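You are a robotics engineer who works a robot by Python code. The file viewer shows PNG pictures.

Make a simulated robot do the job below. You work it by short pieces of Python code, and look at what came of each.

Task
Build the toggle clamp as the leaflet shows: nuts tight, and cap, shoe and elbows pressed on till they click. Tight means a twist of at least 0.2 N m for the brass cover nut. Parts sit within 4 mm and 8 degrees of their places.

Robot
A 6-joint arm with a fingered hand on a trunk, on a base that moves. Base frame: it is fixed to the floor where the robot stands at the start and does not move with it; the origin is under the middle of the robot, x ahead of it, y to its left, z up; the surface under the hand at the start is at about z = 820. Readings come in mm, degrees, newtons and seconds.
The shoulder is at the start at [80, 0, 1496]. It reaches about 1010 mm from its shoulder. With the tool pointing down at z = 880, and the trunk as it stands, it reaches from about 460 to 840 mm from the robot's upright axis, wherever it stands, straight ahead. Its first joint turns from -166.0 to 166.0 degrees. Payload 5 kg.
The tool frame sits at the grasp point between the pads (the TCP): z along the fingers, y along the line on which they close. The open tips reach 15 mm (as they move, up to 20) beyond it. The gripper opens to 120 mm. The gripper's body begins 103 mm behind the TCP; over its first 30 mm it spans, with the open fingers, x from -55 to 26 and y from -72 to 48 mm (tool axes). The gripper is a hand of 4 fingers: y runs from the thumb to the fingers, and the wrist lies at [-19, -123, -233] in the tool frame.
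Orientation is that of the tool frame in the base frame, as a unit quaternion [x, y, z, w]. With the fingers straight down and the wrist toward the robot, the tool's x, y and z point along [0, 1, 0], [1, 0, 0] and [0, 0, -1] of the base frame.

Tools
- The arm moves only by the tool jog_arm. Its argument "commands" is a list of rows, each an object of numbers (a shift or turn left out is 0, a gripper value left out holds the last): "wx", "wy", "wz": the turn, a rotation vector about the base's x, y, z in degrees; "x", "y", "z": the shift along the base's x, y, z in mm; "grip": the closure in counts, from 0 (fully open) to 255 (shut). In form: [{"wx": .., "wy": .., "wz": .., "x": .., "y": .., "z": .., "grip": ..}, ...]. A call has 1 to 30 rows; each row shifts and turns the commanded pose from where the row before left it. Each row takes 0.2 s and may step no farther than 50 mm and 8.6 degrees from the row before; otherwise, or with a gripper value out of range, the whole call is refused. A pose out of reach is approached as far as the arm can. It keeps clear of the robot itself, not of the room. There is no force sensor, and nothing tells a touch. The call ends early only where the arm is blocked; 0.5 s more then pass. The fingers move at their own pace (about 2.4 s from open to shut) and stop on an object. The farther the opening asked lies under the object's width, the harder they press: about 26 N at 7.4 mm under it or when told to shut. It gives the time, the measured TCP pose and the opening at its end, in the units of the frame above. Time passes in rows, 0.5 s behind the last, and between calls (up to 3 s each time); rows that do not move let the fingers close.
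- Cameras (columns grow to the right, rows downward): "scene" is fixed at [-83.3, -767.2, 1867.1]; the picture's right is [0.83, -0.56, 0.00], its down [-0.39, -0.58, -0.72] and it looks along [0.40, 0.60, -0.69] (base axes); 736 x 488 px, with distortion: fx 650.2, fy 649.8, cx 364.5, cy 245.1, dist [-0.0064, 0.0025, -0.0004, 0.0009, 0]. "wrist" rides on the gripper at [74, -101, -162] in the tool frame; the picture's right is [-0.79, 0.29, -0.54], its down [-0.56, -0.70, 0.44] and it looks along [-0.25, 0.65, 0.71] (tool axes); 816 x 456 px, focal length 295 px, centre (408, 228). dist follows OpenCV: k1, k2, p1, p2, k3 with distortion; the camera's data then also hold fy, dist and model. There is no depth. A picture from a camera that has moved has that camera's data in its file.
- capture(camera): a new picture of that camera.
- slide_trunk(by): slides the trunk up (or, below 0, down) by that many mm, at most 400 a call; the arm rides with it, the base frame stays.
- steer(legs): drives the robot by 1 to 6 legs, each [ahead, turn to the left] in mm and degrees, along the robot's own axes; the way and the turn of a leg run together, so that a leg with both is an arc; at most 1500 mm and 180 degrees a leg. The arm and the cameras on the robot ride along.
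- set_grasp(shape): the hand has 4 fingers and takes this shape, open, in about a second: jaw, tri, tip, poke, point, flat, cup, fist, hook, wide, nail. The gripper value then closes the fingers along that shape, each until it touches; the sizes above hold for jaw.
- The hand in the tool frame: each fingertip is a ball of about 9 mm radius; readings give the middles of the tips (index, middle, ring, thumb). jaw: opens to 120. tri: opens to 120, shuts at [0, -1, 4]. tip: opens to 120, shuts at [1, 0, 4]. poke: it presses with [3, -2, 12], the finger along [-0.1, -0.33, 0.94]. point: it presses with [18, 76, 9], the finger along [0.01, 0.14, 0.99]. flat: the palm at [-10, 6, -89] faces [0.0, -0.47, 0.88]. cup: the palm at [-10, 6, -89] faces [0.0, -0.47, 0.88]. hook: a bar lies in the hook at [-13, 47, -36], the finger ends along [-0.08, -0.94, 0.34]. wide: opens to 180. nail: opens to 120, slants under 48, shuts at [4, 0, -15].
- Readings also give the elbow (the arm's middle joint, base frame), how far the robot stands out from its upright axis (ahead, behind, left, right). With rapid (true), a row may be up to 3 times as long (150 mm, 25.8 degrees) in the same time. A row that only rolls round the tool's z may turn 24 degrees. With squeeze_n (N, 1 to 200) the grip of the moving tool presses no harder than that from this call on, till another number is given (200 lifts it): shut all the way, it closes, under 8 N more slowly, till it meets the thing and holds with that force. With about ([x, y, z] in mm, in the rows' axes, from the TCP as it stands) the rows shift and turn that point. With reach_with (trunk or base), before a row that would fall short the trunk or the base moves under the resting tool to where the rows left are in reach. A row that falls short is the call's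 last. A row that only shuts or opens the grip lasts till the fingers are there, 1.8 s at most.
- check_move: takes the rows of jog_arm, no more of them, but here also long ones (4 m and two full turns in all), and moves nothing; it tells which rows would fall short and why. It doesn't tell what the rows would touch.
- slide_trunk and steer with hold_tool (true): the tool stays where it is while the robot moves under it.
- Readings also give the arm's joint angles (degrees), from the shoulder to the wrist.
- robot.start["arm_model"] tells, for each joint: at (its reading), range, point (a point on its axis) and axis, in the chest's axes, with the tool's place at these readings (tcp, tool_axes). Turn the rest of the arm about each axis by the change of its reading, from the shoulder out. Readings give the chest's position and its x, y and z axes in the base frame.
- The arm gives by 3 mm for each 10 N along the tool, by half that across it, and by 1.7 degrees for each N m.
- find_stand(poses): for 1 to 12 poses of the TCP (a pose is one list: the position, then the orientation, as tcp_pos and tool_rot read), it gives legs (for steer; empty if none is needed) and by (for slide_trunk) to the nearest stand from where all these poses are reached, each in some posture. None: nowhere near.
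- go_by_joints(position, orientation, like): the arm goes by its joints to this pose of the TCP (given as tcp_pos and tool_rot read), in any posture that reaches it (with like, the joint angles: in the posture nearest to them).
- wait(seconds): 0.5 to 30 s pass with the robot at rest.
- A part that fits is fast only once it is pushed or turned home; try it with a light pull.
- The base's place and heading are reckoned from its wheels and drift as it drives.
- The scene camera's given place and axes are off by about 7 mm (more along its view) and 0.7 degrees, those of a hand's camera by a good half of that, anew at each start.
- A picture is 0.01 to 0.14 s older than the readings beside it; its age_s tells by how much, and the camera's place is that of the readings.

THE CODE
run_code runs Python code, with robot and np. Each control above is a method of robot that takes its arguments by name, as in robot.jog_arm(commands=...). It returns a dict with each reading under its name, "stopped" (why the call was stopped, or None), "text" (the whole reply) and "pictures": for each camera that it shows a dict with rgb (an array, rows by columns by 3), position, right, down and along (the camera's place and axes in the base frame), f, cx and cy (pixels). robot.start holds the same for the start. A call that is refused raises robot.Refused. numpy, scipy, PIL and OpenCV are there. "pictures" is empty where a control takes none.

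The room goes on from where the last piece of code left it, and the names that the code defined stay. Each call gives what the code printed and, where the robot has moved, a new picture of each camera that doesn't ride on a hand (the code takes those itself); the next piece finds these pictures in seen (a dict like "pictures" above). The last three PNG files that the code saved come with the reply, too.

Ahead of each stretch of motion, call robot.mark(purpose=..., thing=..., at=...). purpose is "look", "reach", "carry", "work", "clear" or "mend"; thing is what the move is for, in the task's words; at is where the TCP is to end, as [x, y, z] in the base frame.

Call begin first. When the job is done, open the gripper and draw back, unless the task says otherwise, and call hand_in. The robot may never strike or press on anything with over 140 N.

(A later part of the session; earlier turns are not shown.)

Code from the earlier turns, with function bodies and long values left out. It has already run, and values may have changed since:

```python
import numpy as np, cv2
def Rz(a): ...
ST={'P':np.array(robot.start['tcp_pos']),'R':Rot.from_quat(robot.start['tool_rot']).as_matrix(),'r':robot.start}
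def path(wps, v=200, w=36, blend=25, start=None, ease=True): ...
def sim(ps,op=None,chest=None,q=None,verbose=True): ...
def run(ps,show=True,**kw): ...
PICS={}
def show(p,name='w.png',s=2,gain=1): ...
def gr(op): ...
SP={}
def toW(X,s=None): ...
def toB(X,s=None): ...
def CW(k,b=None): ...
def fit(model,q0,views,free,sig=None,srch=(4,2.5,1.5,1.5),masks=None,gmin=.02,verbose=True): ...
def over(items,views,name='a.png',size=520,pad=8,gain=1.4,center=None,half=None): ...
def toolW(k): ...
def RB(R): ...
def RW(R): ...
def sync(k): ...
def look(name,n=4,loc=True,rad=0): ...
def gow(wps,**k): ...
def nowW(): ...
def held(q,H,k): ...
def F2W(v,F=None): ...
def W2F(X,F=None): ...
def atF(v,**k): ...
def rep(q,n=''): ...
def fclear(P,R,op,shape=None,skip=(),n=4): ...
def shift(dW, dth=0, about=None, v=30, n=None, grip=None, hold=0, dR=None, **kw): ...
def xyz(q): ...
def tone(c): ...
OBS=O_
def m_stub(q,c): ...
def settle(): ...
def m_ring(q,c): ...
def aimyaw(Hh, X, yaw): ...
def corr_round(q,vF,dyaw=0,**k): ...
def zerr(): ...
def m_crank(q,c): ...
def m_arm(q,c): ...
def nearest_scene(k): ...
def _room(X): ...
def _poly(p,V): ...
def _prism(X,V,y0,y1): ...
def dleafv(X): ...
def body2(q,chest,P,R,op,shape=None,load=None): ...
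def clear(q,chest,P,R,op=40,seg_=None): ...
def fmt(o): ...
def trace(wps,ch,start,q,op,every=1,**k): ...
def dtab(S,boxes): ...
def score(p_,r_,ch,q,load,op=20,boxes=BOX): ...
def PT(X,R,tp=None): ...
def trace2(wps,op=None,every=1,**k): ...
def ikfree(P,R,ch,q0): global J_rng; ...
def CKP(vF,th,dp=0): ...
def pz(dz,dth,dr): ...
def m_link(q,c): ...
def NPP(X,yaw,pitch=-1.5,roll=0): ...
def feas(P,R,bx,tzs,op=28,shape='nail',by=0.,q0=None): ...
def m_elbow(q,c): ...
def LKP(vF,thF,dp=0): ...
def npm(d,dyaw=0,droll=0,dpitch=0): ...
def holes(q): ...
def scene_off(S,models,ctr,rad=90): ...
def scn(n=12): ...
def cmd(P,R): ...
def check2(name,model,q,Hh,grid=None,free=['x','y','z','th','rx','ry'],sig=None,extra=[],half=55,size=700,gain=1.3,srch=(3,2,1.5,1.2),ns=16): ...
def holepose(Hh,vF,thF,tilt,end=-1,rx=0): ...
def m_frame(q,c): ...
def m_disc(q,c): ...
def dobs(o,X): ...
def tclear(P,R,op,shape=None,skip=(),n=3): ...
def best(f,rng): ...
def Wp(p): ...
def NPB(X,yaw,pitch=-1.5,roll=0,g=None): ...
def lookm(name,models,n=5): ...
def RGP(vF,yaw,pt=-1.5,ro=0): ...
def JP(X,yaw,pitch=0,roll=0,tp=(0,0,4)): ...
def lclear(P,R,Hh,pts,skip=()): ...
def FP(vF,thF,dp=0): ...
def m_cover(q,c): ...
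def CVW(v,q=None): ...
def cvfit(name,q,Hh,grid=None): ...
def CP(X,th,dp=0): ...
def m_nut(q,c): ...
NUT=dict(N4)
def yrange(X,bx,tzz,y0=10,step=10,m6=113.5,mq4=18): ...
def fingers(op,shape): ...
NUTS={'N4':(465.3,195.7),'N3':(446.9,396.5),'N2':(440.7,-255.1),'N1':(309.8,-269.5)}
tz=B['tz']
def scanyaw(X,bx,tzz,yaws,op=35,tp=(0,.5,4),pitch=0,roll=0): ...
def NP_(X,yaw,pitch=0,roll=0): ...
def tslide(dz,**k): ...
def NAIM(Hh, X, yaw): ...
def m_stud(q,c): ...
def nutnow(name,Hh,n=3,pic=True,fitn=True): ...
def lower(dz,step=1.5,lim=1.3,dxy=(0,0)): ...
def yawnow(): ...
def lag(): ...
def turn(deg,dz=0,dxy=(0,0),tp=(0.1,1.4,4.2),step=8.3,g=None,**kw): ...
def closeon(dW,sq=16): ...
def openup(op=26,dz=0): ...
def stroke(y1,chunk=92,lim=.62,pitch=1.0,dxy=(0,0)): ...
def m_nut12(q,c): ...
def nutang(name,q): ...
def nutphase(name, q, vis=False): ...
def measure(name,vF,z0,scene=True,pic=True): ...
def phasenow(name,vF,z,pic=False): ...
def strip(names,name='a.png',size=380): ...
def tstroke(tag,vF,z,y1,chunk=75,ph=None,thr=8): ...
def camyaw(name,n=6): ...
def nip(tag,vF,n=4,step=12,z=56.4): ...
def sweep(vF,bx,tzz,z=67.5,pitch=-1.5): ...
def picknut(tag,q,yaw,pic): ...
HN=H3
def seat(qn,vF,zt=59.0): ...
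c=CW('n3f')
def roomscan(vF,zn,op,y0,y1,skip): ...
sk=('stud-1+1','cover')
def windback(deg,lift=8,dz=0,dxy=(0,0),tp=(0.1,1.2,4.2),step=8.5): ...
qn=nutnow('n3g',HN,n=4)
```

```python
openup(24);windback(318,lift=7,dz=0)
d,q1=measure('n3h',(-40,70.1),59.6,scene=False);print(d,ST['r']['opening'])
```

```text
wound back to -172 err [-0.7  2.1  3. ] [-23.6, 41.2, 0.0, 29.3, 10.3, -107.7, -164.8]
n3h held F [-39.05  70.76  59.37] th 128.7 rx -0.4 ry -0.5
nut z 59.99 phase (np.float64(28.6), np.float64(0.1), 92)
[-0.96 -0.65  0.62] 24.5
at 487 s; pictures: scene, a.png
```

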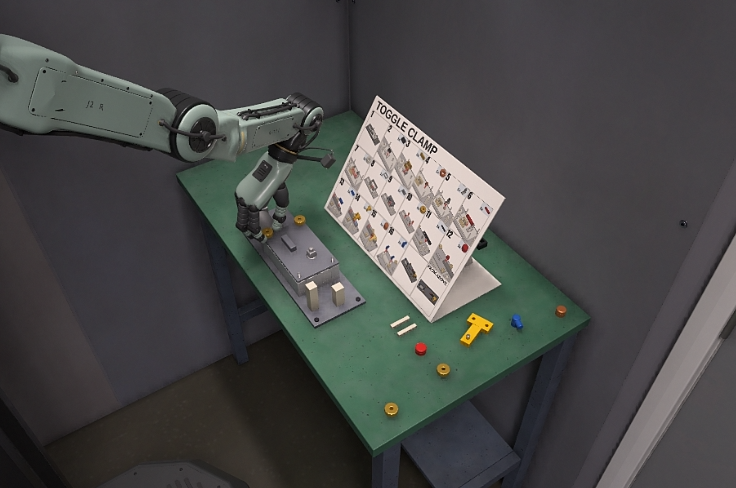

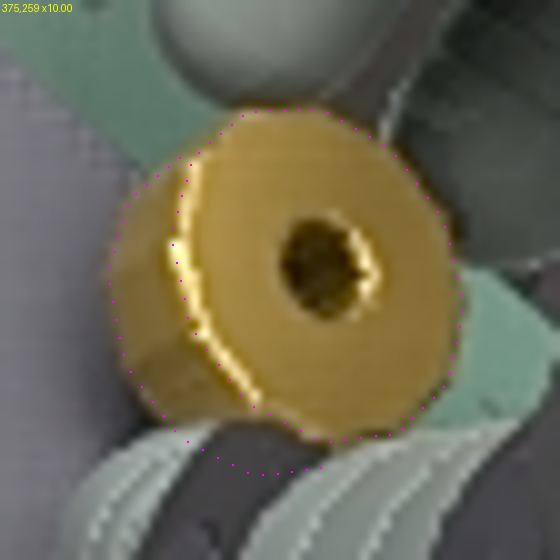

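```python
def cycle(tag,vF,z,d,deg,lift=7,up=.3,sq=18):
    closeon(d+[0,0,up],sq=sq);turn(-deg,dz=-deg/360.,tp=(0.1,1.2,4.2))
    t=ST['r']['fingertips']
    if t[3][0]<-3 or lag()[2]>.7:print('TWIST');return None,z
    openup(24);windback(deg,lift=lift)
    d,q1=measure(tag,vF,z-deg/400.,scene=False);print('d',d)
    return d,W2F(xyz(q1))[2]
z=60.0
for k in (1,2):
    d,z=cycle('n3i%d'%k,(-40,70.1),z,d,318)
    if d is None or np.abs(d).max()>3.5:break
```

```text
closed op 16.0 [[10.7, 15.7, 4.8], [-12.3, 14.1, 4.5], [-32.7, -8.4, -72.3], [0.0, -17.6, 2.9]] err [-0.4 -0.1  1.7] lag [ 0.45  0.28 -0.12]
yaw -130 z 75.6 err [-0.1  0.3  4.4] lag [-0.05  0.27 -0.31] [11.8, 13.6, 4.3] [-12.3, 14.1, 4.5] [-0.7, -17.9, 2.9] op 14.8 [-112.4, 162.0]
wound back to -172 err [0.4 1.1 4.1] [-23.7, 41.1, 0.0, 29.5, 10.2, -108.1, -164.7]
n3i1 held F [-40.9   70.43  60.13] th 128.4 rx 0.1 ry -0.4
nut z 59.10 phase (np.float64(12.7), np.float64(0.11), 83)
d [ 0.89 -0.34 -1.03]
closed op 18.1 [[10.3, 14.7, 4.4], [-12.0, 16.8, 3.6], [-33.8, -8.4, -71.6], [-0.7, -18.4, 2.7]] err [-1.2 -0.4  3.3] lag [0.11 0.58 0.05]
yaw -130 z 72.7 err [0.4 1.3 3.1] lag [-0.17 -0.04  0.17] [12.0, 15.2, 3.7] [-11.8, 16.2, 4.2] [-1.0, -16.5, 2.9] op 16.1 [-111.9, 161.9]
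wound back to -172 err [-0.   1.3  3.7] [-23.6, 41.2, 0.0, 29.3, 10.1, -107.7, -164.9]
n3i2 held F [-39.36  69.31  59.48] th 128.8 rx -0.2 ry -0.3
nut z 58.07 phase (np.float64(29.9), np.float64(0.12), 84)
d [-0.63  0.8  -1.42]
at 526 s; pictures: scene, a.png
```

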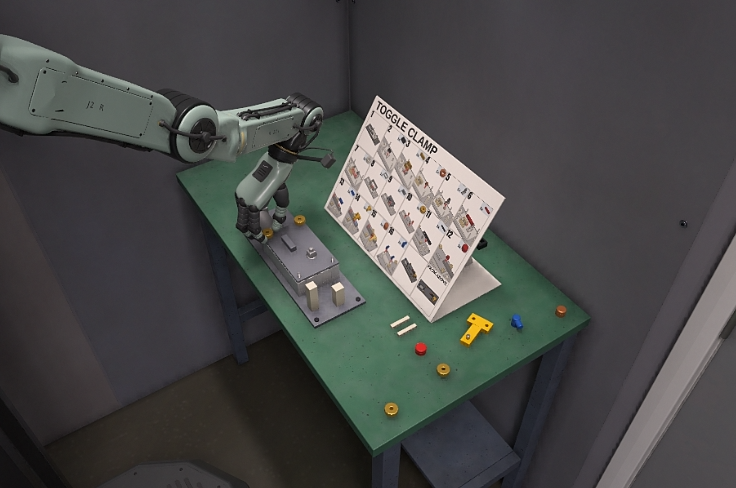

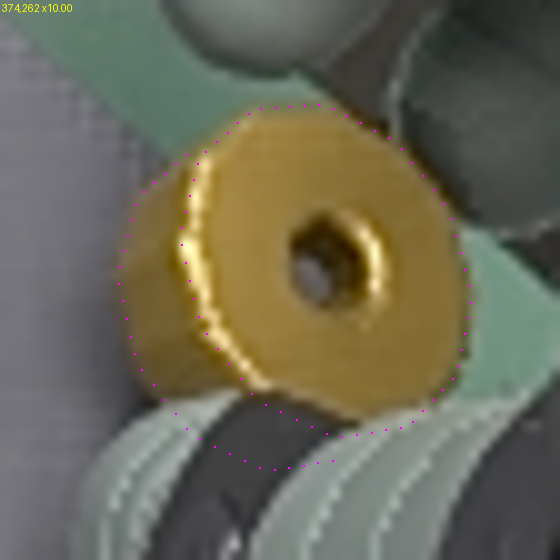

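```python
d,z=cycle('n3i3',(-40,70.1),z,d,318,lift=8,up=.5)
```

```text
closed op 12.7 [[11.6, 14.0, 5.3], [-11.2, 14.9, 4.9], [-32.8, -7.0, -74.0], [-0.1, -17.9, 4.0]] err [-0.5 -0.7  4.5] lag [0.37 0.35 0.12]
yaw -130 z 72.7 err [0.3 1.1 4.9] lag [-0.11  0.43  0.42] [11.8, 13.8, 4.7] [-10.2, 14.9, 5.1] [0.7, -17.8, 2.7] op 13.3 [-111.7, 161.6]
wound back to -172 err [ 0.6 -0.   6.7] [-23.8, 42.0, 0.0, 27.5, 9.9, -106.9, -165.4]
n3i3 held F [-39.98  70.05  58.19] th 129.3 rx -0.1 ry -0.5
nut z 57.21 phase (np.float64(15.4), np.float64(0.13), 89)
d [-0.02  0.05 -0.99]
at 547 s; pictures: scene, a.png
```

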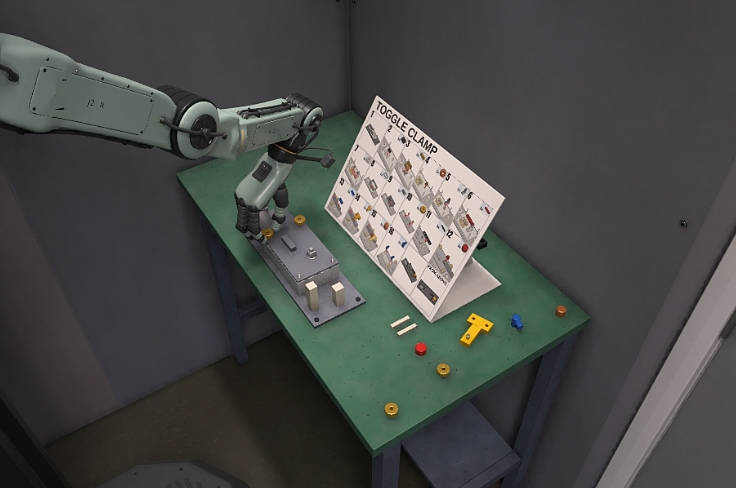

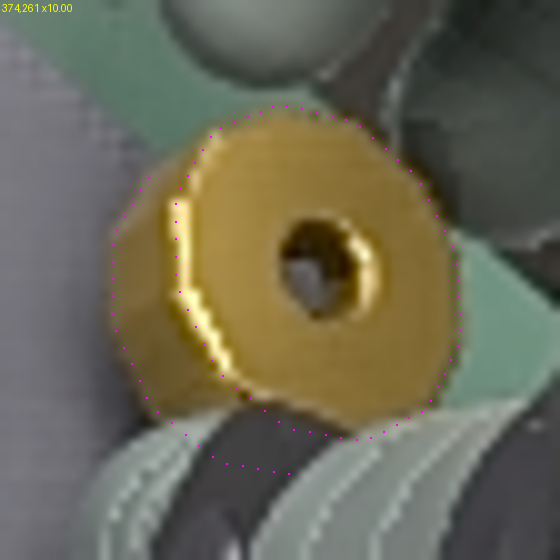

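```python
def home(tag,vF,first,ymin,ytot,step=25):
    # ytot: degrees of wrist travel that are left
    left=ytot;names=[]
    if first:turn(-first,dz=-first/360.,tp=(0.1,1.2,4.2));left-=first
    k=0
    while True:
        nutnow(tag+str(k),HN,n=3,pic=False);P,R=toolW(tag+str(k));names.append(tag+str(k));k+=1
        o=R.T@(F2W([vF[0],vF[1],67])-P);vl=(np.degrees(np.arctan2(R[1,1],R[0,1]))-yawnow()+180)%360-180;t=ST['r']['fingertips']
        tw=-t[3][0];print('    twist sign: thumb %.1f, vision lag %.2f, nut in tool'%(tw,vl),o.round(1),'left',left)
        if tw>4.8 or abs(o[0])>2.6 or left<6:break
        s=min(left,12 if tw>1.8 else step);turn(-s,dz=-s/360. if tw<1.8 else 0,tp=(0.1,1.2,4.2));left-=s
    strip(names[-8:]);return tw,left
closeon(d+[0,0,.4],sq=200)
tw,left=home('n3j',(-40,70.1),170,-133,321)
```

```text
closed op 13.3 [[12.1, 13.8, 4.0], [-11.6, 15.4, 4.5], [-33.4, -5.9, -76.0], [0.4, -17.2, 2.6]] err [ 1.1 -0.2  6.8] lag [0.21 0.34 0.69]
yaw 18 z 72.7 err [-0.6  0.9  6. ] lag [-0.21 -0.31  0.32] [11.8, 15.2, 4.4] [-11.6, 15.4, 4.5] [-0.2, -16.1, 2.8] op 13.4 [-54.5, 8.6]
n3j0 held F [-41.24  69.4   57.33] th -41.0 rx 0.0 ry -0.3
    twist sign: thumb 0.2, vision lag 0.54, nut in tool [0.7 2.5 5.6] left 151
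yaw -7 z 72.2 err [-0.7  1.9  5.5] lag [-0.24 -0.12  0.2 ] [11.1, 12.1, 4.2] [-11.7, 11.6, 3.4] [0.1, -13.6, 2.0] op 10.7 [-64.4, 46.8]
n3j1 held F [-41.23  70.01  57.41] th -66.3 rx -0.0 ry -0.2
    twist sign: thumb -0.1, vision lag 0.26, nut in tool [0.6 2.2 5.7] left 126
yaw -32 z 73.2 err [-0.4  1.1  6.6] lag [-0.45 -0.26  0.5 ] [11.1, 12.1, 4.2] [-11.7, 11.6, 3.4] [-0.9, -14.6, 1.7] op 10.1 [-80.1, 74.4]
n3j2 held F [-40.93  70.63  57.54] th -90.9 rx 0.2 ry -0.3
    twist sign: thumb 0.9, vision lag 0.60, nut in tool [0.4 2.1 5.8] left 101
yaw -57 z 72.3 err [0.3 0.5 5.8] lag [-0.28  0.03  0.65] [11.1, 12.1, 4.2] [-12.9, 13.0, 3.9] [-0.9, -14.6, 1.7] op 10.1 [-94.9, 96.6]
n3j3 held F [-40.47  70.94  60.01] th -115.2 rx -0.0 ry -0.3
    twist sign: thumb 0.9, vision lag 1.33, nut in tool [0.3 1.9 8.3] left 76
yaw -82 z 73.1 err [2.  1.2 6.6] lag [-0.15 -0.16  0.43] [11.3, 12.0, 3.5] [-12.1, 13.2, 4.8] [-2.8, -14.6, 2.5] op 9.8 [-105.8, 118.5]
n3j4 held F [-39.52  71.15  56.11] th -140.9 rx 0.6 ry -0.3
    twist sign: thumb 2.8, vision lag 0.67, nut in tool [-0.2  2.1  4.4] left 51
yaw -94 z 73.0 err [2.1 0.9 6.5] lag [-0.24  0.31  0.61] [11.3, 12.0, 3.5] [-12.1, 13.2, 4.8] [-2.8, -14.6, 2.5] op 9.7 [-109.3, 129.1]
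n3j5 held F [-38.72  71.28  56.53] th -152.8 rx 0.4 ry -0.4
    twist sign: thumb 2.8, vision lag 0.78, nut in tool [-0.8  2.4  4.8] left 39
yaw -106 z 72.9 err [1.8 0.8 6.4] lag [-0.15 -0.16  0.65] [12.3, 12.1, 4.2] [-10.3, 13.2, 6.5] [-2.9, -15.2, 2.1] op 9.8 [-111.3, 140.1]
n3j6 held F [-39.45  68.95  56.42] th -164.9 rx 0.3 ry 0.2
    twist sign: thumb 2.9, vision lag 0.65, nut in tool [-0.3  0.1  4.6] left 27
yaw -118 z 73.0 err [0.9 1.2 6.5] lag [-0.36  0.01  0.5 ] [11.9, 10.9, 3.9] [-10.3, 13.2, 6.5] [-2.3, -15.3, 2.8] op 9.7 [-112.2, 151.0]
n3j7 held F [-38.94  71.14  56.61] th -176.9 rx 0.6 ry -0.1
    twist sign: thumb 2.3, vision lag 0.59, nut in tool [0.  2.5 4.9] left 15
yaw -130 z 72.6 err [1.2 0.8 6.1] lag [-0.2  -0.15  0.78] [11.9, 10.9, 3.9] [-11.4, 13.2, 3.0] [-2.3, -15.3, 2.8] op 9.7 [-111.9, 161.4]
n3j8 held F [-37.84  70.93  57.28] th 171.5 rx 0.5 ry 0.2
    twist sign: thumb 2.3, vision lag 1.04, nut in tool [-0.7  3.1  5.6] left 3
at 565 s; pictures: scene, a.png
```

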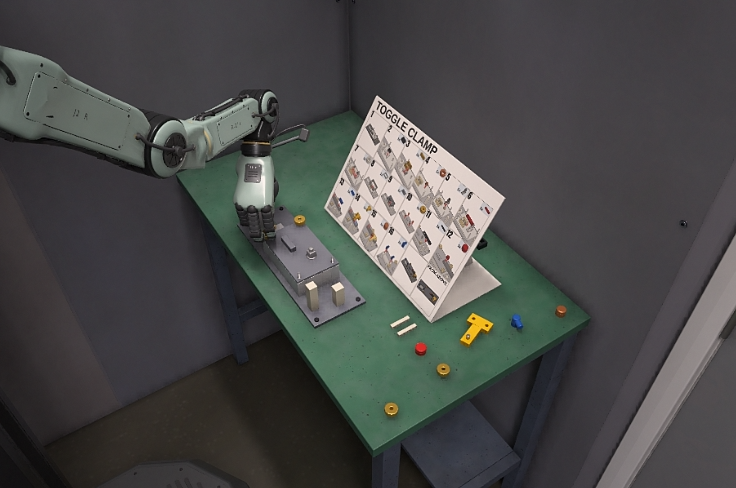

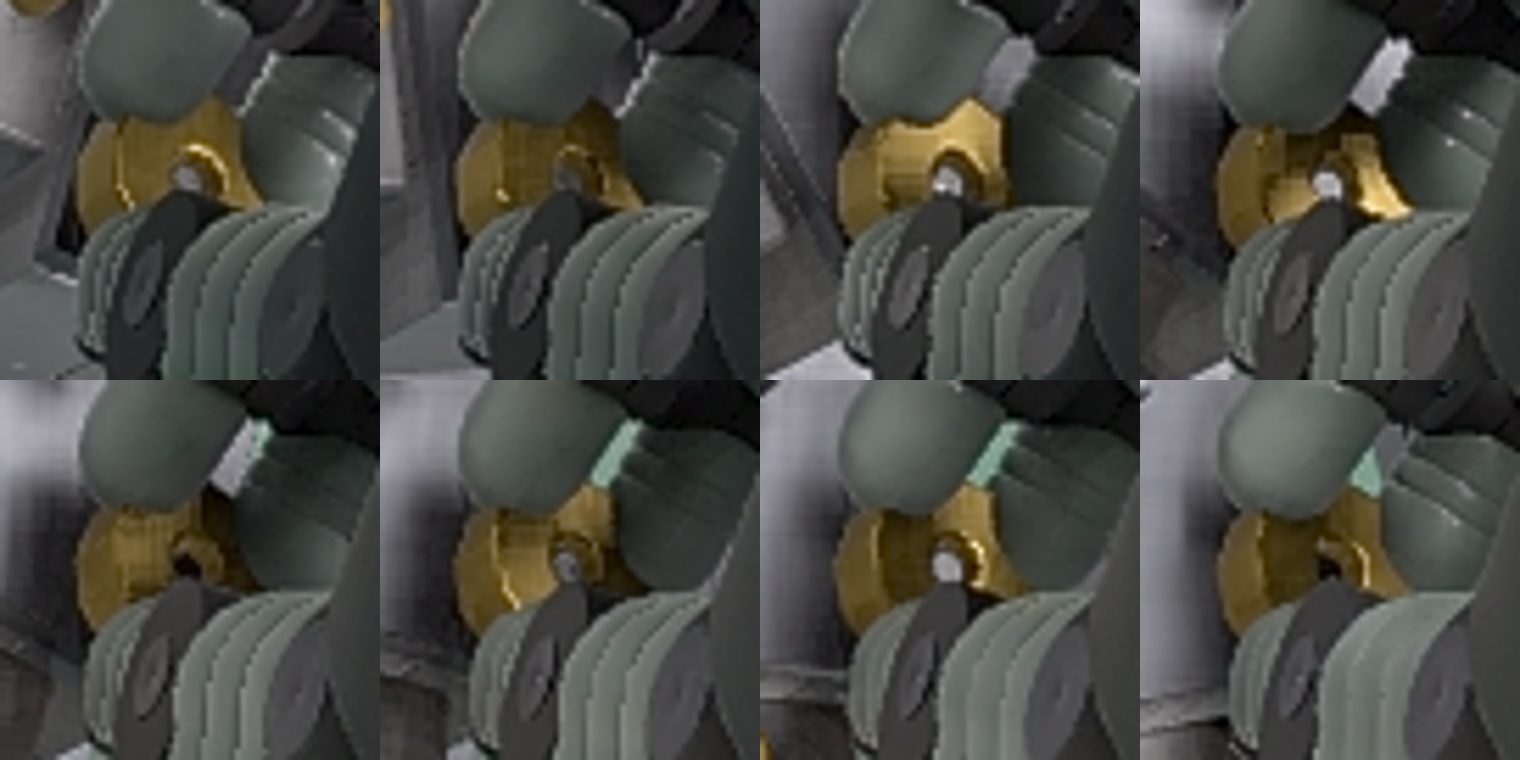

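```python
def release(tag,vF,op=24):
    ya=camyaw(tag+'0');pa=toolW(tag+'0')
    openup(op)
    yb=camyaw(tag+'1');pb=toolW(tag+'1')
    print('spring back %.2f deg = %.2f Nm'%(ya-yb,(ya-yb)/1.7),(pa[0]-pb[0]).round(1))
    return measure(tag+'2',vF,56.4,scene=False)
d,q1=release('n3k',(-40,70.1));print(d)
```

```text
n3k0 held F [-37.82  70.94  57.31] th 171.5 rx 0.5 ry 0.2
n3k1 held F [-39.93  70.6   57.81] th 170.7 rx 0.3 ry -0.2
spring back 0.78 deg = 0.46 Nm [ 2.   0.4 -0.5]
n3k2 held F [-40.03  70.58  57.72] th 170.7 rx 0.4 ry -0.2
nut z 54.87 phase (np.float64(12.7), np.float64(0.09), 80)
[ 0.03 -0.48 -2.85]
at 566 s; pictures: scene, a.png
```

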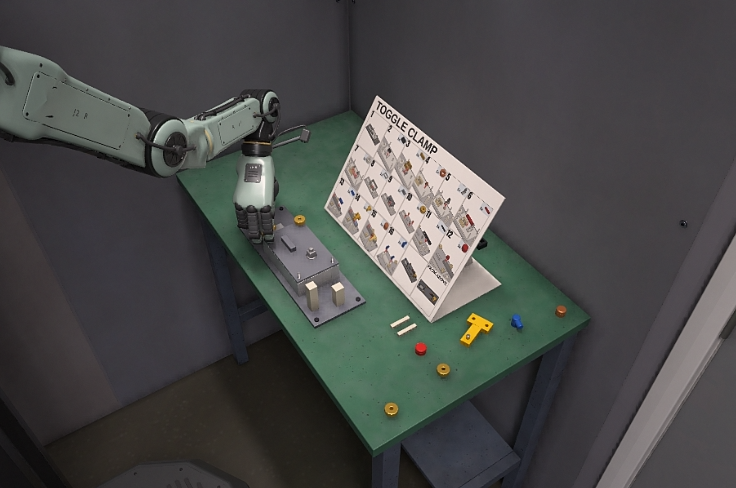

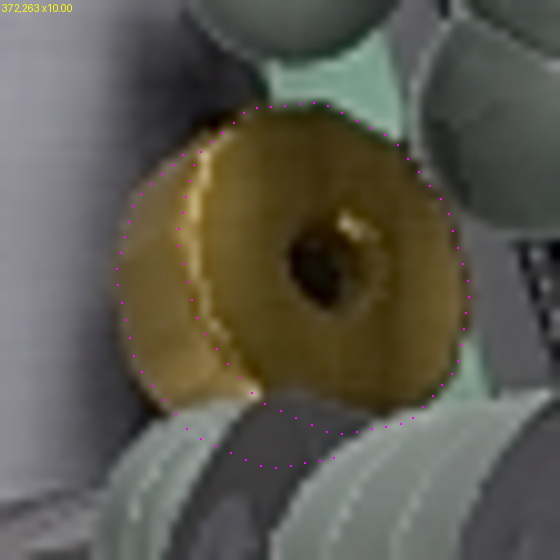

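```python
print(lag())
windback(190,lift=8,dz=-.8)
d,q1=measure('n3l',(-40,70.1),56.4,scene=False);print(d)
```

```text
[-0.05  0.28  0.42]
wound back to 60 err [-1.3 -1.1  7.4] [-12.1, 1.1, 0.0, 91.2, 30.3, -67.4, -53.7]
n3l held F [-40.76  68.11  59.14] th 0.7 rx 0.2 ry -0.3
nut z 57.01 phase (np.float64(11.8), np.float64(0.11), 94)
[ 0.78  1.98 -2.13]
at 571 s; pictures: scene, a.png
```

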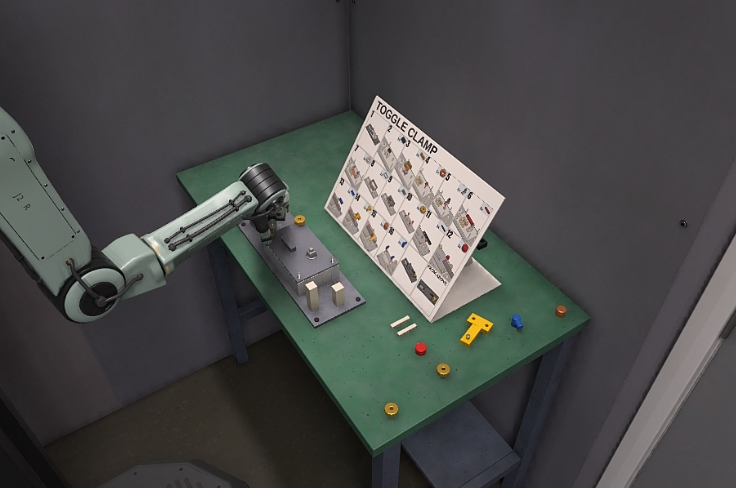

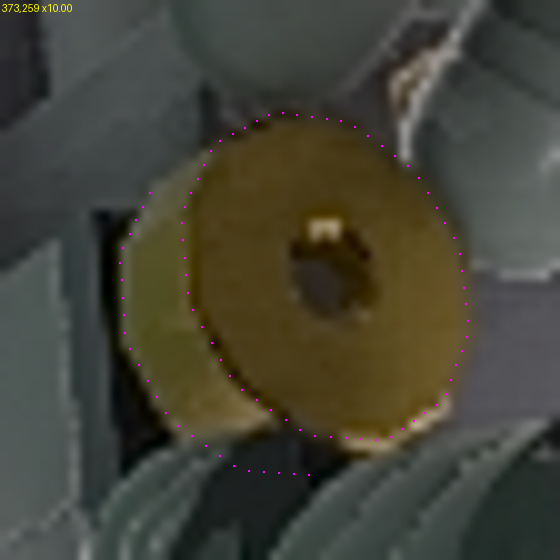

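```python
shift(d*[1,1,1]+[0,0,-.4],n=1,show=False)
closeon([0,0,0],sq=200)
nip('n3m',(-40,70.1),n=3,step=13)
```

```text
closed op 13.1 [[11.9, 13.0, 4.6], [-11.1, 15.1, 3.8], [-32.9, -7.6, -73.2], [-1.0, -18.0, 2.6]] err [-0.5  0.6  7.5] lag [ 0.36 -0.47  0.39]
n3m0 held F [-40.51  70.22  56.37] th 0.8 rx 0.2 ry -0.3
   phase (np.float64(12.4), np.float64(0.12), 64) vision-cmd 0.33 nut in tool [-0.1  1.2  4.6]
yaw 47 z 69.4 err [-0.8  0.2  6.3] lag [ 0.04 -0.62  0.48] [12.0, 11.6, 4.3] [-12.6, 16.0, 4.0] [-3.8, -17.6, 2.8] op 13.2 [-59.8, -37.7]
n3m1 held F [-41.12  70.82  56.18] th -12.1 rx 0.1 ry -0.5
   phase (np.float64(8.4), np.float64(0.16), 66) vision-cmd 0.48 nut in tool [-0.9  1.3  4.4]
yaw 34 z 71.3 err [-1.4  0.   8.2] lag [ 0.17 -0.31  0.91] [11.7, 12.0, 4.2] [-11.0, 15.7, 4.4] [-5.6, -16.9, 3.4] op 12.2 [-55.4, -18.9]
n3m2 held F [-41.4   71.77  55.78] th -24.4 rx 0.1 ry -0.2
   phase (np.float64(29.7), np.float64(0.15), 63) vision-cmd 1.09 nut in tool [-1.8  1.3  4. ]
yaw 21 z 71.4 err [-1.   0.2  8.3] lag [-0.08 -0.72  0.79] [11.7, 12.0, 4.2] [-11.2, 16.1, 5.3] [-5.6, -16.9, 3.4] op 11.9 [-53.5, 3.0]
n3m3 held F [-41.05  71.92  56.09] th -37.5 rx 0.2 ry -0.5
   phase (np.float64(18.4), np.float64(0.16), 65) vision-cmd 1.03 nut in tool [-1.7  1.4  4.3]
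at 576 s; pictures: scene, a.png
```

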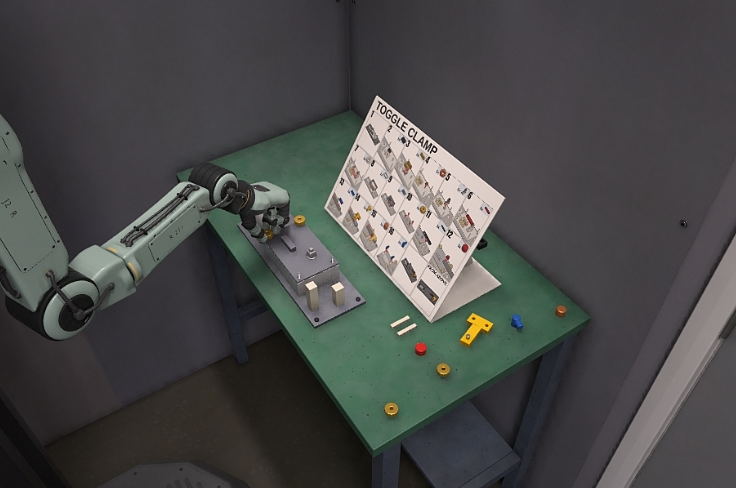

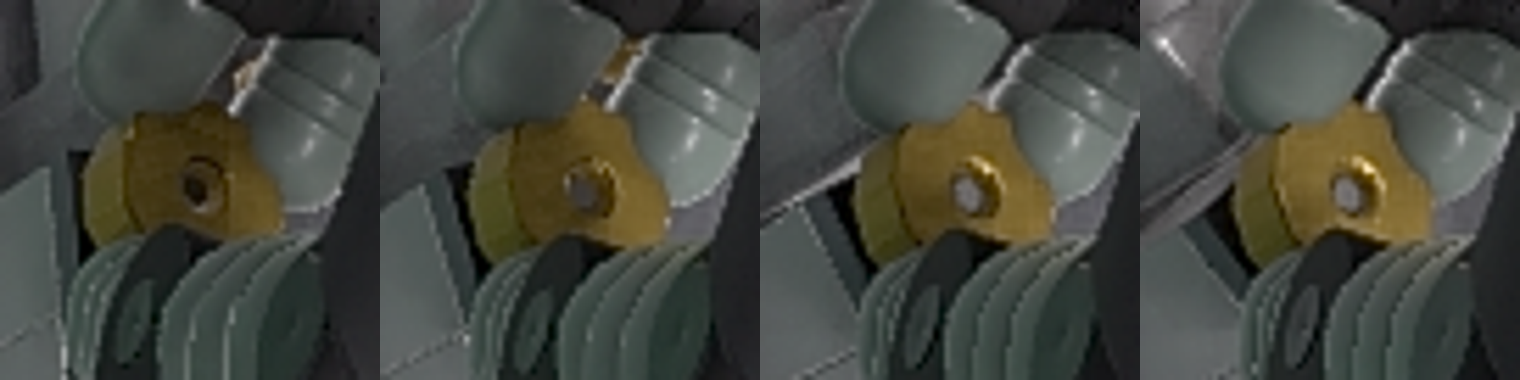

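```python
d,q1=release('n3n',(-40,70.1),op=25);print(d,lag())
x,y=NUTS['N2']
print([(o[0],o[2],o[3]) for o in scanyaw(np.array([x,y,tz+10]),-192.5,1530,range(90,-61,-15),op=30,pitch=-1.5) if o[1]<2])
print([(o[0],o[2],o[3]) for o in scanyaw(np.array([x,y,tz+10]),-192.5,1556,range(90,-61,-15),op=30,pitch=-1.5) if o[1]<2])
for yw in(0,20,35):print(yw,tclear(*NP_([x,y,tz+10.8],yw,-1.5),31,skip=('n2',)))
```

```text
n3n0 held F [-41.05  71.93  56.09] th -37.5 rx 0.2 ry -0.5
n3n1 held F [-40.56  70.5   55.65] th -38.0 rx 0.2 ry -0.5
spring back 0.53 deg = 0.31 Nm [-0.5  1.4  0.4]
n3n2 held F [-40.55  70.53  55.64] th -38.0 rx 0.2 ry -0.5
nut z 57.37 phase (np.float64(19.8), np.float64(0.13), 93)
[ 0.55 -0.43  1.73] [-0.1  -0.56  0.37]
[(30, [40, -62, -83], 71), (15, [53, -56, -65], 79), (0, [61, -50, -45], 88), (-15, [65, -45, -21], 95), (-30, [67, -44, 6], 101), (-45, [66, -48, 32], 98), (-60, [63, -55, 54], 89)]
[(30, [26, -55, -91], 71), (15, [44, -51, -70], 79), (0, [53, -45, -48], 88), (-15, [59, -40, -22], 95), (-30, [61, -39, 7], 101), (-45, [60, -43, 35], 98), (-60, [56, -50, 58], 89)]
0 [(37.5, 'idx1', 'Tstem'), (39.0, 'idx2', 'cap'), (70.2, 'thb1', 'n1')]
20 [(30.1, 'idx2', 'cap'), (39.0, 'mid', 'Tstem'), (69.6, 'thb1', 'n1')]
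35 [(23.7, 'idx2', 'cap'), (37.2, 'mid', 'Tstem'), (73.5, 'thb1', 'n1')]
at 578 s; pictures: scene, a.png
```

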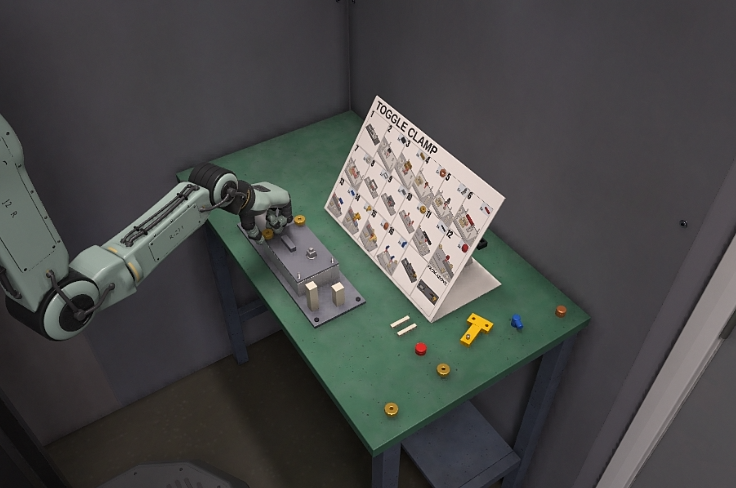

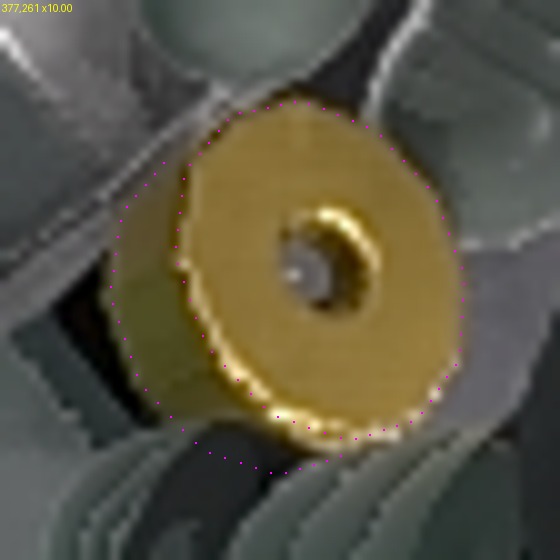

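```python
OBS['nutB']=('c',-40,70,12.3,71)
sync('n3n2');pw,rw=nowW()
w1=(pw+[0,0,30],rw,gr(31))
w2=NP_([345,120,928],20,-1.5)+(gr(31),)
w3=NP_([410,-110,922],20,-1.5)+(gr(31),)
w4=NP_([x,y+8,tz+10.8+53],22,-1.5)+(gr(31),)
w5=NP_([x,y,tz+10.8+47],22,-1.5)+(gr(31),)
ps=path([(toB(w[0]),RB(w[1])) for w in(w1,w2,w3,w4,w5)],v=[80,180,200,180,60],w=40)
print(min(fclear(toW(p),RW(r),31,n=1)[0] for p,r,g in ps[2:]))
trace2([w1,w2,w3,w4,w5],op=31,every=3,v=[80,180,200,180,60],w=40)
robot.mark(purpose='reach',thing='brass cover nut (third)',at=toB(NP_([x,y,tz+10.8],22)[0]).round(0).tolist())
gow([w1,w2,w3,w4,w5],op=31,v=[80,180,200,180,60],w=40)
tslide(-26);settle()
c=look('n2a',5)
q=fit(m_nut,dict(NUT,x=x,y=y),[c],['x','y'],srch=(4,3,2,1.5));show(PICS['n2a'],'b.png',1.5,1.2)
P,R=toolW('n2a');print(P,R.T@(xyz(q)+[0,0,10.6]-P))
S=scn(20)
qs=[fit(m_nut,dict(NUT,**atF([v[0],v[1],56.4])),[S],['z'],srch=(2,1.5),verbose=False) for v in((40,69.9),(-40,70.1))]
for a in qs:rep(a)
over([(m_nut,a) for a in qs],[S],size=800,pad=14)
```

```text
sync [-0.09 -0.14  7.77] [-0.22 -0.53  0.49]
(18.0, 'idx2', 'cranktop')
0 [316. 206. 898.] [-24.  -5.   0.  98.  -2. -55.   3.] e0 leaf 155(fing) wall 357(cam) 
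3 [330. 163. 928.] [-17.  -5.   0. 103.   3. -60.  -4.] e0 leaf 157(fing) wall 392(fing) 
6 [363.  53. 930.] [  1.  -3.   0. 101.  15. -63. -24.] e0 leaf 129(fing) wall 358(fing) 
9 [395. -61. 927.] [ 17.   4.   0.  93.  24. -67. -41.] e0 leaf 99(fing) wall 325(fing) 
12 [ 422. -169.  911.] [ 29.  15.   0.  77.  31. -67. -56.] e0 leaf 69(fing) wall 296(fing) 
15 [ 439. -252.  886.] [ 36.  26.   0.  55.  36. -63. -69.] e0 leaf 85(fing) wall 278(fing) 
16 [ 440. -256.  884.] [ 36.  27.   0.  54.  36. -63. -70.] e0 leaf 87(fing) wall 278(fing) 
sim rows 17 ikerr 0.0 {'leaf': (69, 'fing', 13), 'wall': (278, 'fing', 16), 'table': (136, 'hand', 16), 'q2': (20, 'col', 3)} q [ 36.08  26.51   0.    53.72  36.44 -62.81 -70.14]
t 582.1 tcp [ 438.  -255.4  882.5] err [-0.7  -1.82 -1.44] [-0.03  0.34  0.11] open 31.5 q [36.2, 26.5, 0.0, 53.6, 36.3, -62.9, -70.2] chest [-194.2, 0.5, 1556.3]  
t 583.0 tcp [ 437.8 -254.   856.9] err [-0.9  -0.42 -2.54] [-0.09  0.24  0.11] open 31.5 q [36.2, 26.5, 0.0, 53.4, 36.3, -62.7, -70.4] chest [-192.9, 1.7, 1531.8]  
t 583.5 tcp [ 438.  -254.1  856.7] err [-0.7  -0.52 -2.74] [-0.09  0.24  0.11] open 31.5 q [36.2, 26.5, 0.0, 53.3, 36.3, -62.7, -70.4] chest [-192.7, 1.5, 1531.9]  
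obs {'n2a': 48} rms 0.61
  n2a [-1.12 -1.16  0.27 -0.03 -0.01  0.02]
 seg 9 [ 1.22 -2.05 -0.04 -0.07]
x=440.46(0.08) y=-255.52(0.08) n [43] rms 1.01
[ 439.05 -255.32  857.03] [-0.76  0.73 24.41]
 F [40.   69.9  56.91] th 0.0 rx 0.0 ry 0.0
 F [-40.    70.1   56.67] th 0.0 rx 0.0 ry 0.0
at 584 s; pictures: scene, b.png, a.png
```

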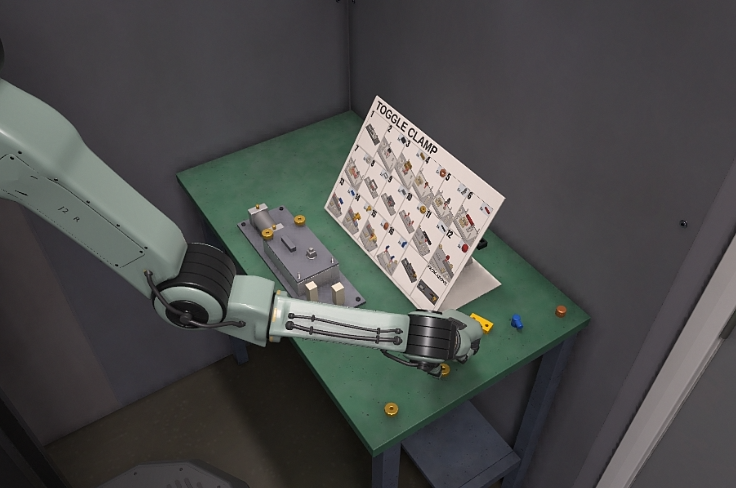

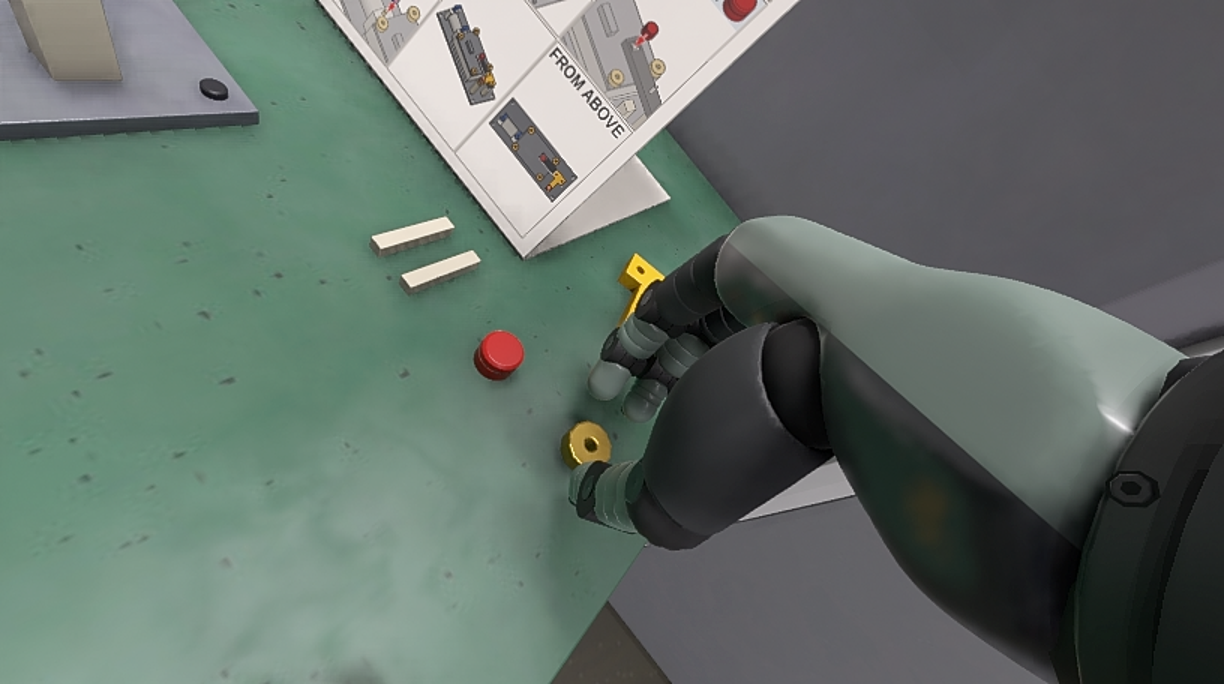

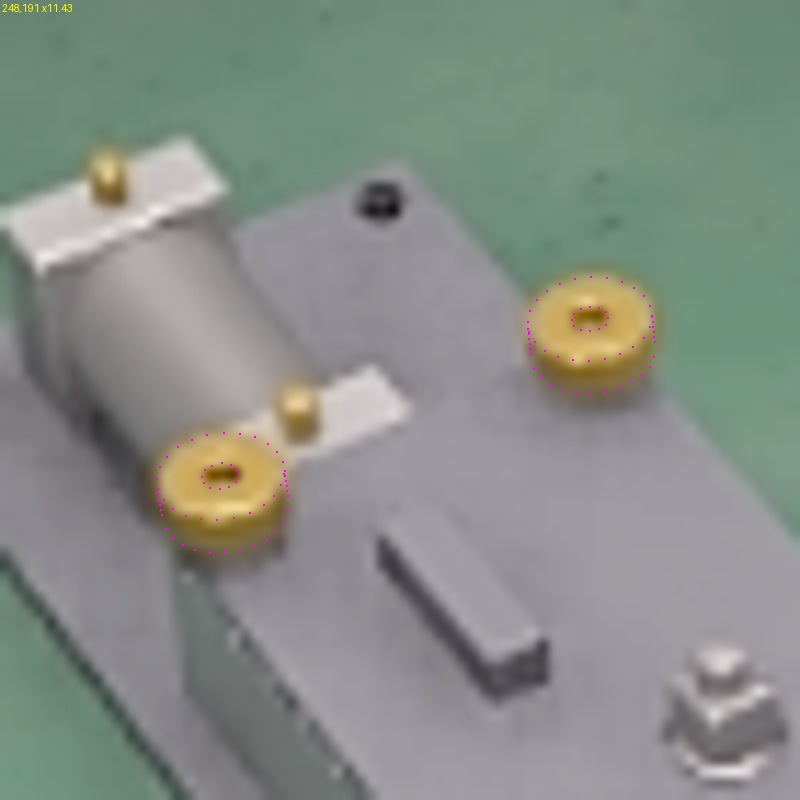

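```python
N2,H2=picknut('n2',q,22,'n2a')
```

```text
sync [-0.45  0.36 -2.37] [-0.03  0.35  0.04]
sim rows 4 ikerr 0.0 {'leaf': (76, 'fing', 3), 'wall': (278, 'fing', 0), 'table': (89, 'hand', 3), 'q2': (52, 'col', 0)} q [ 36.31  28.06   0.    47.12  38.19 -58.93 -73.85]
t 584.7 tcp [ 437.8 -256.2  836.7] err [-0.68 -2.2  -0.25] [ 0.13 -0.46 -0.05] open 31.5 q [36.4, 27.8, 0.0, 47.2, 38.7, -58.8, -74.3] chest [-192.7, 1.6, 1531.8]  
obs {} rms 0.61
  n2b [0. 0. 0. 0. 0. 0.]
 seg 9 [ 1.22 -2.04 -0.04 -0.07]
x=440.75(0.08) y=-257.07(0.08) n [40] rms 0.82
nut in tool [-0.26  1.02  3.59]
closed op 15.7 [[10.8, 15.4, 4.2], [-12.3, 15.4, 4.6], [-33.5, -5.8, -76.9], [-0.3, -18.2, 2.8]] err [-0.5 -2.2 -0. ] lag [ 0.13 -0.46 -0.05]
t 587.4 tcp [ 438.  -256.2  836.9] err [-0.48 -2.2  -0.05] [ 0.13 -0.46 -0.05] open 16.0 q [36.4, 27.8, 0.0, 47.2, 38.7, -58.8, -74.2] chest [-192.6, 1.5, 1531.8]  
obs {'n2c': 60} rms 0.60
  n2c [ 0.09 -0.11  0.13  0.   -0.01 -0.01]
 seg 9 [ 1.22 -2.04 -0.05 -0.07]
x=440.98(0.10) y=-257.17(0.09) n [29] rms 0.85
in hand [-0.31  0.56 14.62]
sync [ 0.64 -1.18 -0.26] [ 0.13 -0.29 -0.02]
at 587 s; pictures: scene, a.png
```

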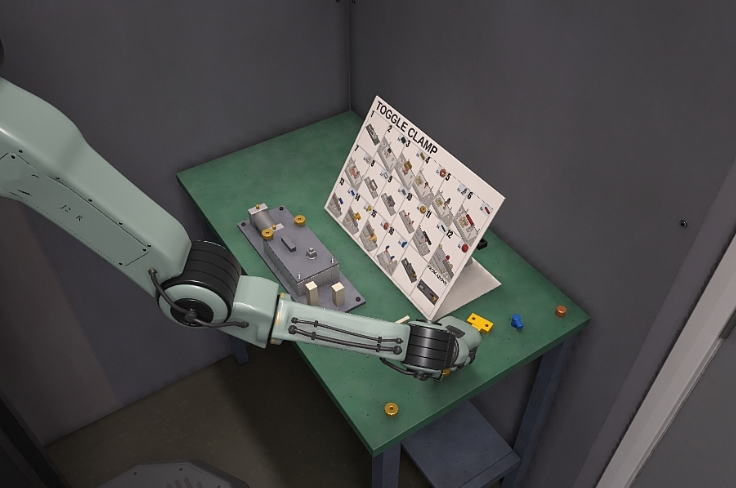

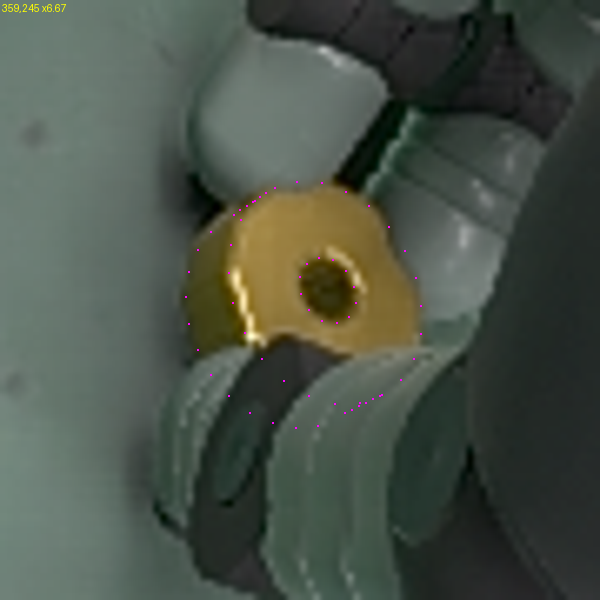

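```python
SP.pop('n2b',None);SP.pop('n2c',None)
HN=(np.array([-.35,.8,14.9]),H2[1]);XC=F2W([40,-70,0])
wp=[NAIM(HN,xyz(N2)+[-2,2,35],23),NAIM(HN,[418,-170,tz+92],55),NAIM(HN,XC+[4,-70,94],112),NAIM(HN,XC+[0,-8,84],140),NAIM(HN,XC+[0,0,75.5],144)]
trace2(wp,op=15,every=3,v=[90,150,150,120,50],w=40)
ps=path([(toB(w[0]),RB(w[1])) for w in wp],v=[90,150,150,120,50],w=40)
print(min(fclear(toW(p),RW(r),15,n=1)[0] for p,r,g in ps[2:]))
robot.mark(purpose='carry',thing='brass cover nut (third)',at=toB(NAIM(HN,XC+[0,0,60],144)[0]).round(0).tolist())
gow(wp,op=15,v=[90,150,150,120,50],w=40);settle()
qn=nutnow('n2d',HN,n=5);c=CW('n2d')
q2=fit(m_nut,qn,[c],['x','y'],sig=dict(x=.8,y=.8),srch=(2,1.5));rep(q2);show(PICS['n2d'],'b.png',1.5,1.2)
```

```text
0 [ 440. -257.  842.] [ 36.  28.   0.  48.  38. -60. -74.] e0 leaf 81(fing) wall 282(fing) 
3 [ 432. -232.  887.] [ 36.  25.   0.  60.  37. -73. -75.] e0 leaf 79(fing) wall 288(hand) 
6 [ 418. -171.  926.] [ 32.  26.   0.  66.  39. -89. -86.] e0 leaf 84(fing) wall 299(hand) 
9 [ 410. -103.  930.] [ 24.  28.   0.  63.  38. -99. -99.] e0 leaf 95(fing) wall 312(hand) 
12 [403. -36. 931.] [  16.   31.    0.   58.   35. -106. -113.] e0 leaf 112(fing) wall 291(wrist) 
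15 [398.  23. 926.] [   7.   36.    0.   49.   30. -110. -128.] e0 leaf 113(fing) wall 253(wrist) 
18 [397.  62. 915.] [   0.   42.    0.   36.   23. -109. -142.] e0 leaf 105(wrist) wall 232(hand) 
19 [397.  64. 912.] [  -0.   42.    0.   34.   23. -108. -143.] e0 leaf 103(wrist) wall 231(hand) 
(13.6, 'thb2', 'stud+1-1')
sim rows 20 ikerr 0.0 {'leaf': (78, 'fing', 4), 'wall': (231, 'hand', 19), 'table': (94, 'hand', 0), 'q2': (50, 'col', 3)} q [  -0.34   42.39    0.     34.3    22.99 -108.2  -142.64]
t 591.7 tcp [394.7  68.2 911.9] err [-0.68  1.8  -0.62] [-0.09 -0.34 -0.17] open 16.1 q [-0.5, 41.6, 0.0, 35.9, 23.2, -108.6, -142.0] chest [-191.4, 1.6, 1530.9]  
t 592.2 tcp [395.   68.3 911.7] err [-0.38  1.9  -0.82] [-0.09 -0.34 -0.17] open 16.1 q [-0.5, 41.7, 0.0, 35.7, 23.2, -108.4, -142.1] chest [-191.5, 1.5, 1530.9]  
n2d held F [ 40.91 -67.32  75.64] th 122.6 rx -0.2 ry 0.3
x=396.22(0.11) y=68.60(0.09) n [28] rms 0.95
 F [ 40.45 -66.79  75.64] th 122.6 rx -0.2 ry 0.3
at 592 s; pictures: scene, a.png, b.png
```

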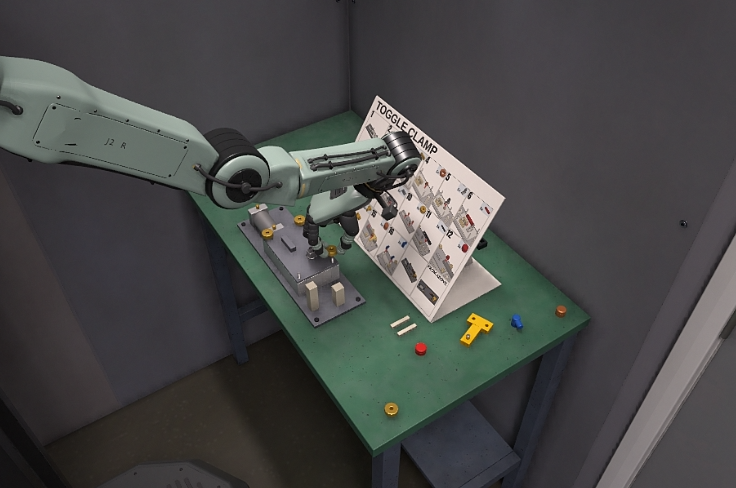

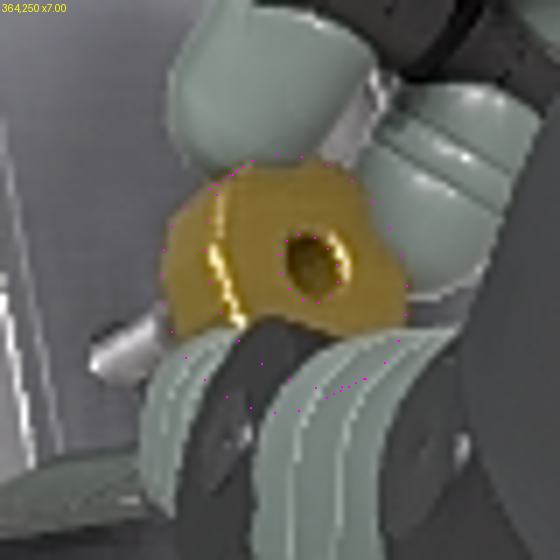

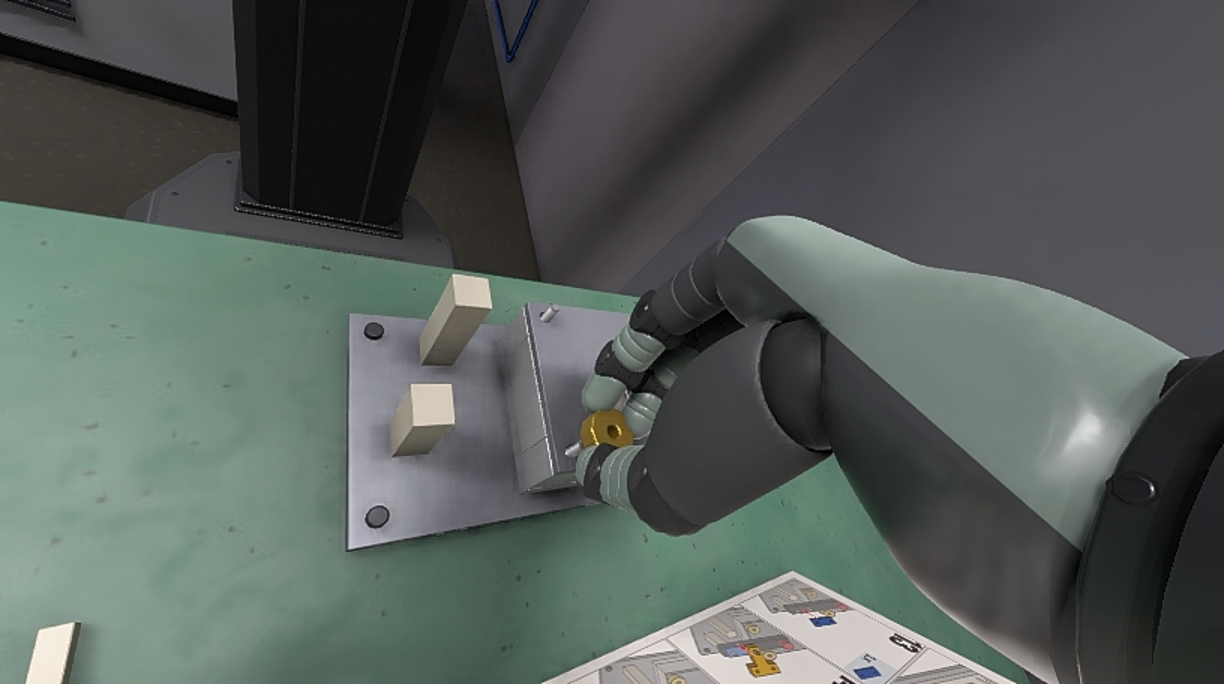

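```python
HN=(np.array([-.2,1.2,14.6]),H2[1]);qn=held(NUT,HN,'n2d');rep(qn)
shift(F2W([40.05,-70.05,71.3])-xyz(qn),v=25);settle()
qn=nutnow('n2e',HN,n=5);c=CW('n2e')
rep(fit(m_stud,atF([40,-70,56.4],r=2.9,h=13,cr=.7),[c],['x','y'],sig=dict(x=.5,y=.5),srch=(1.5,1.2)))
```

```text
F [ 40.51 -67.22  75.95] th 122.6 rx -0.2 ry 0.3
t 593.0 tcp [394.6  64.4 907.4] err [-0.29  0.83 -0.47] [-0.09 -0.34 -0.22] open 16.1 q [-0.2, 42.0, 0.0, 34.2, 22.9, -107.5, -142.9] chest [-191.7, 1.3, 1530.9]  
t 593.5 tcp [394.7  64.6 907.5] err [-0.19  1.03 -0.37] [-0.09 -0.34 -0.17] open 16.1 q [-0.2, 42.0, 0.0, 34.3, 22.9, -107.5, -142.8] chest [-191.6, 1.4, 1530.9]  
n2e held F [ 39.81 -70.76  71.4 ] th 122.6 rx -0.2 ry 0.4
x=395.80(0.11) y=65.08(0.17) n [18] rms 0.96
 F [ 40.06 -70.32  56.4 ] th 0.0 rx 0.0 ry 0.0
at 593 s; pictures: scene, a.png
```

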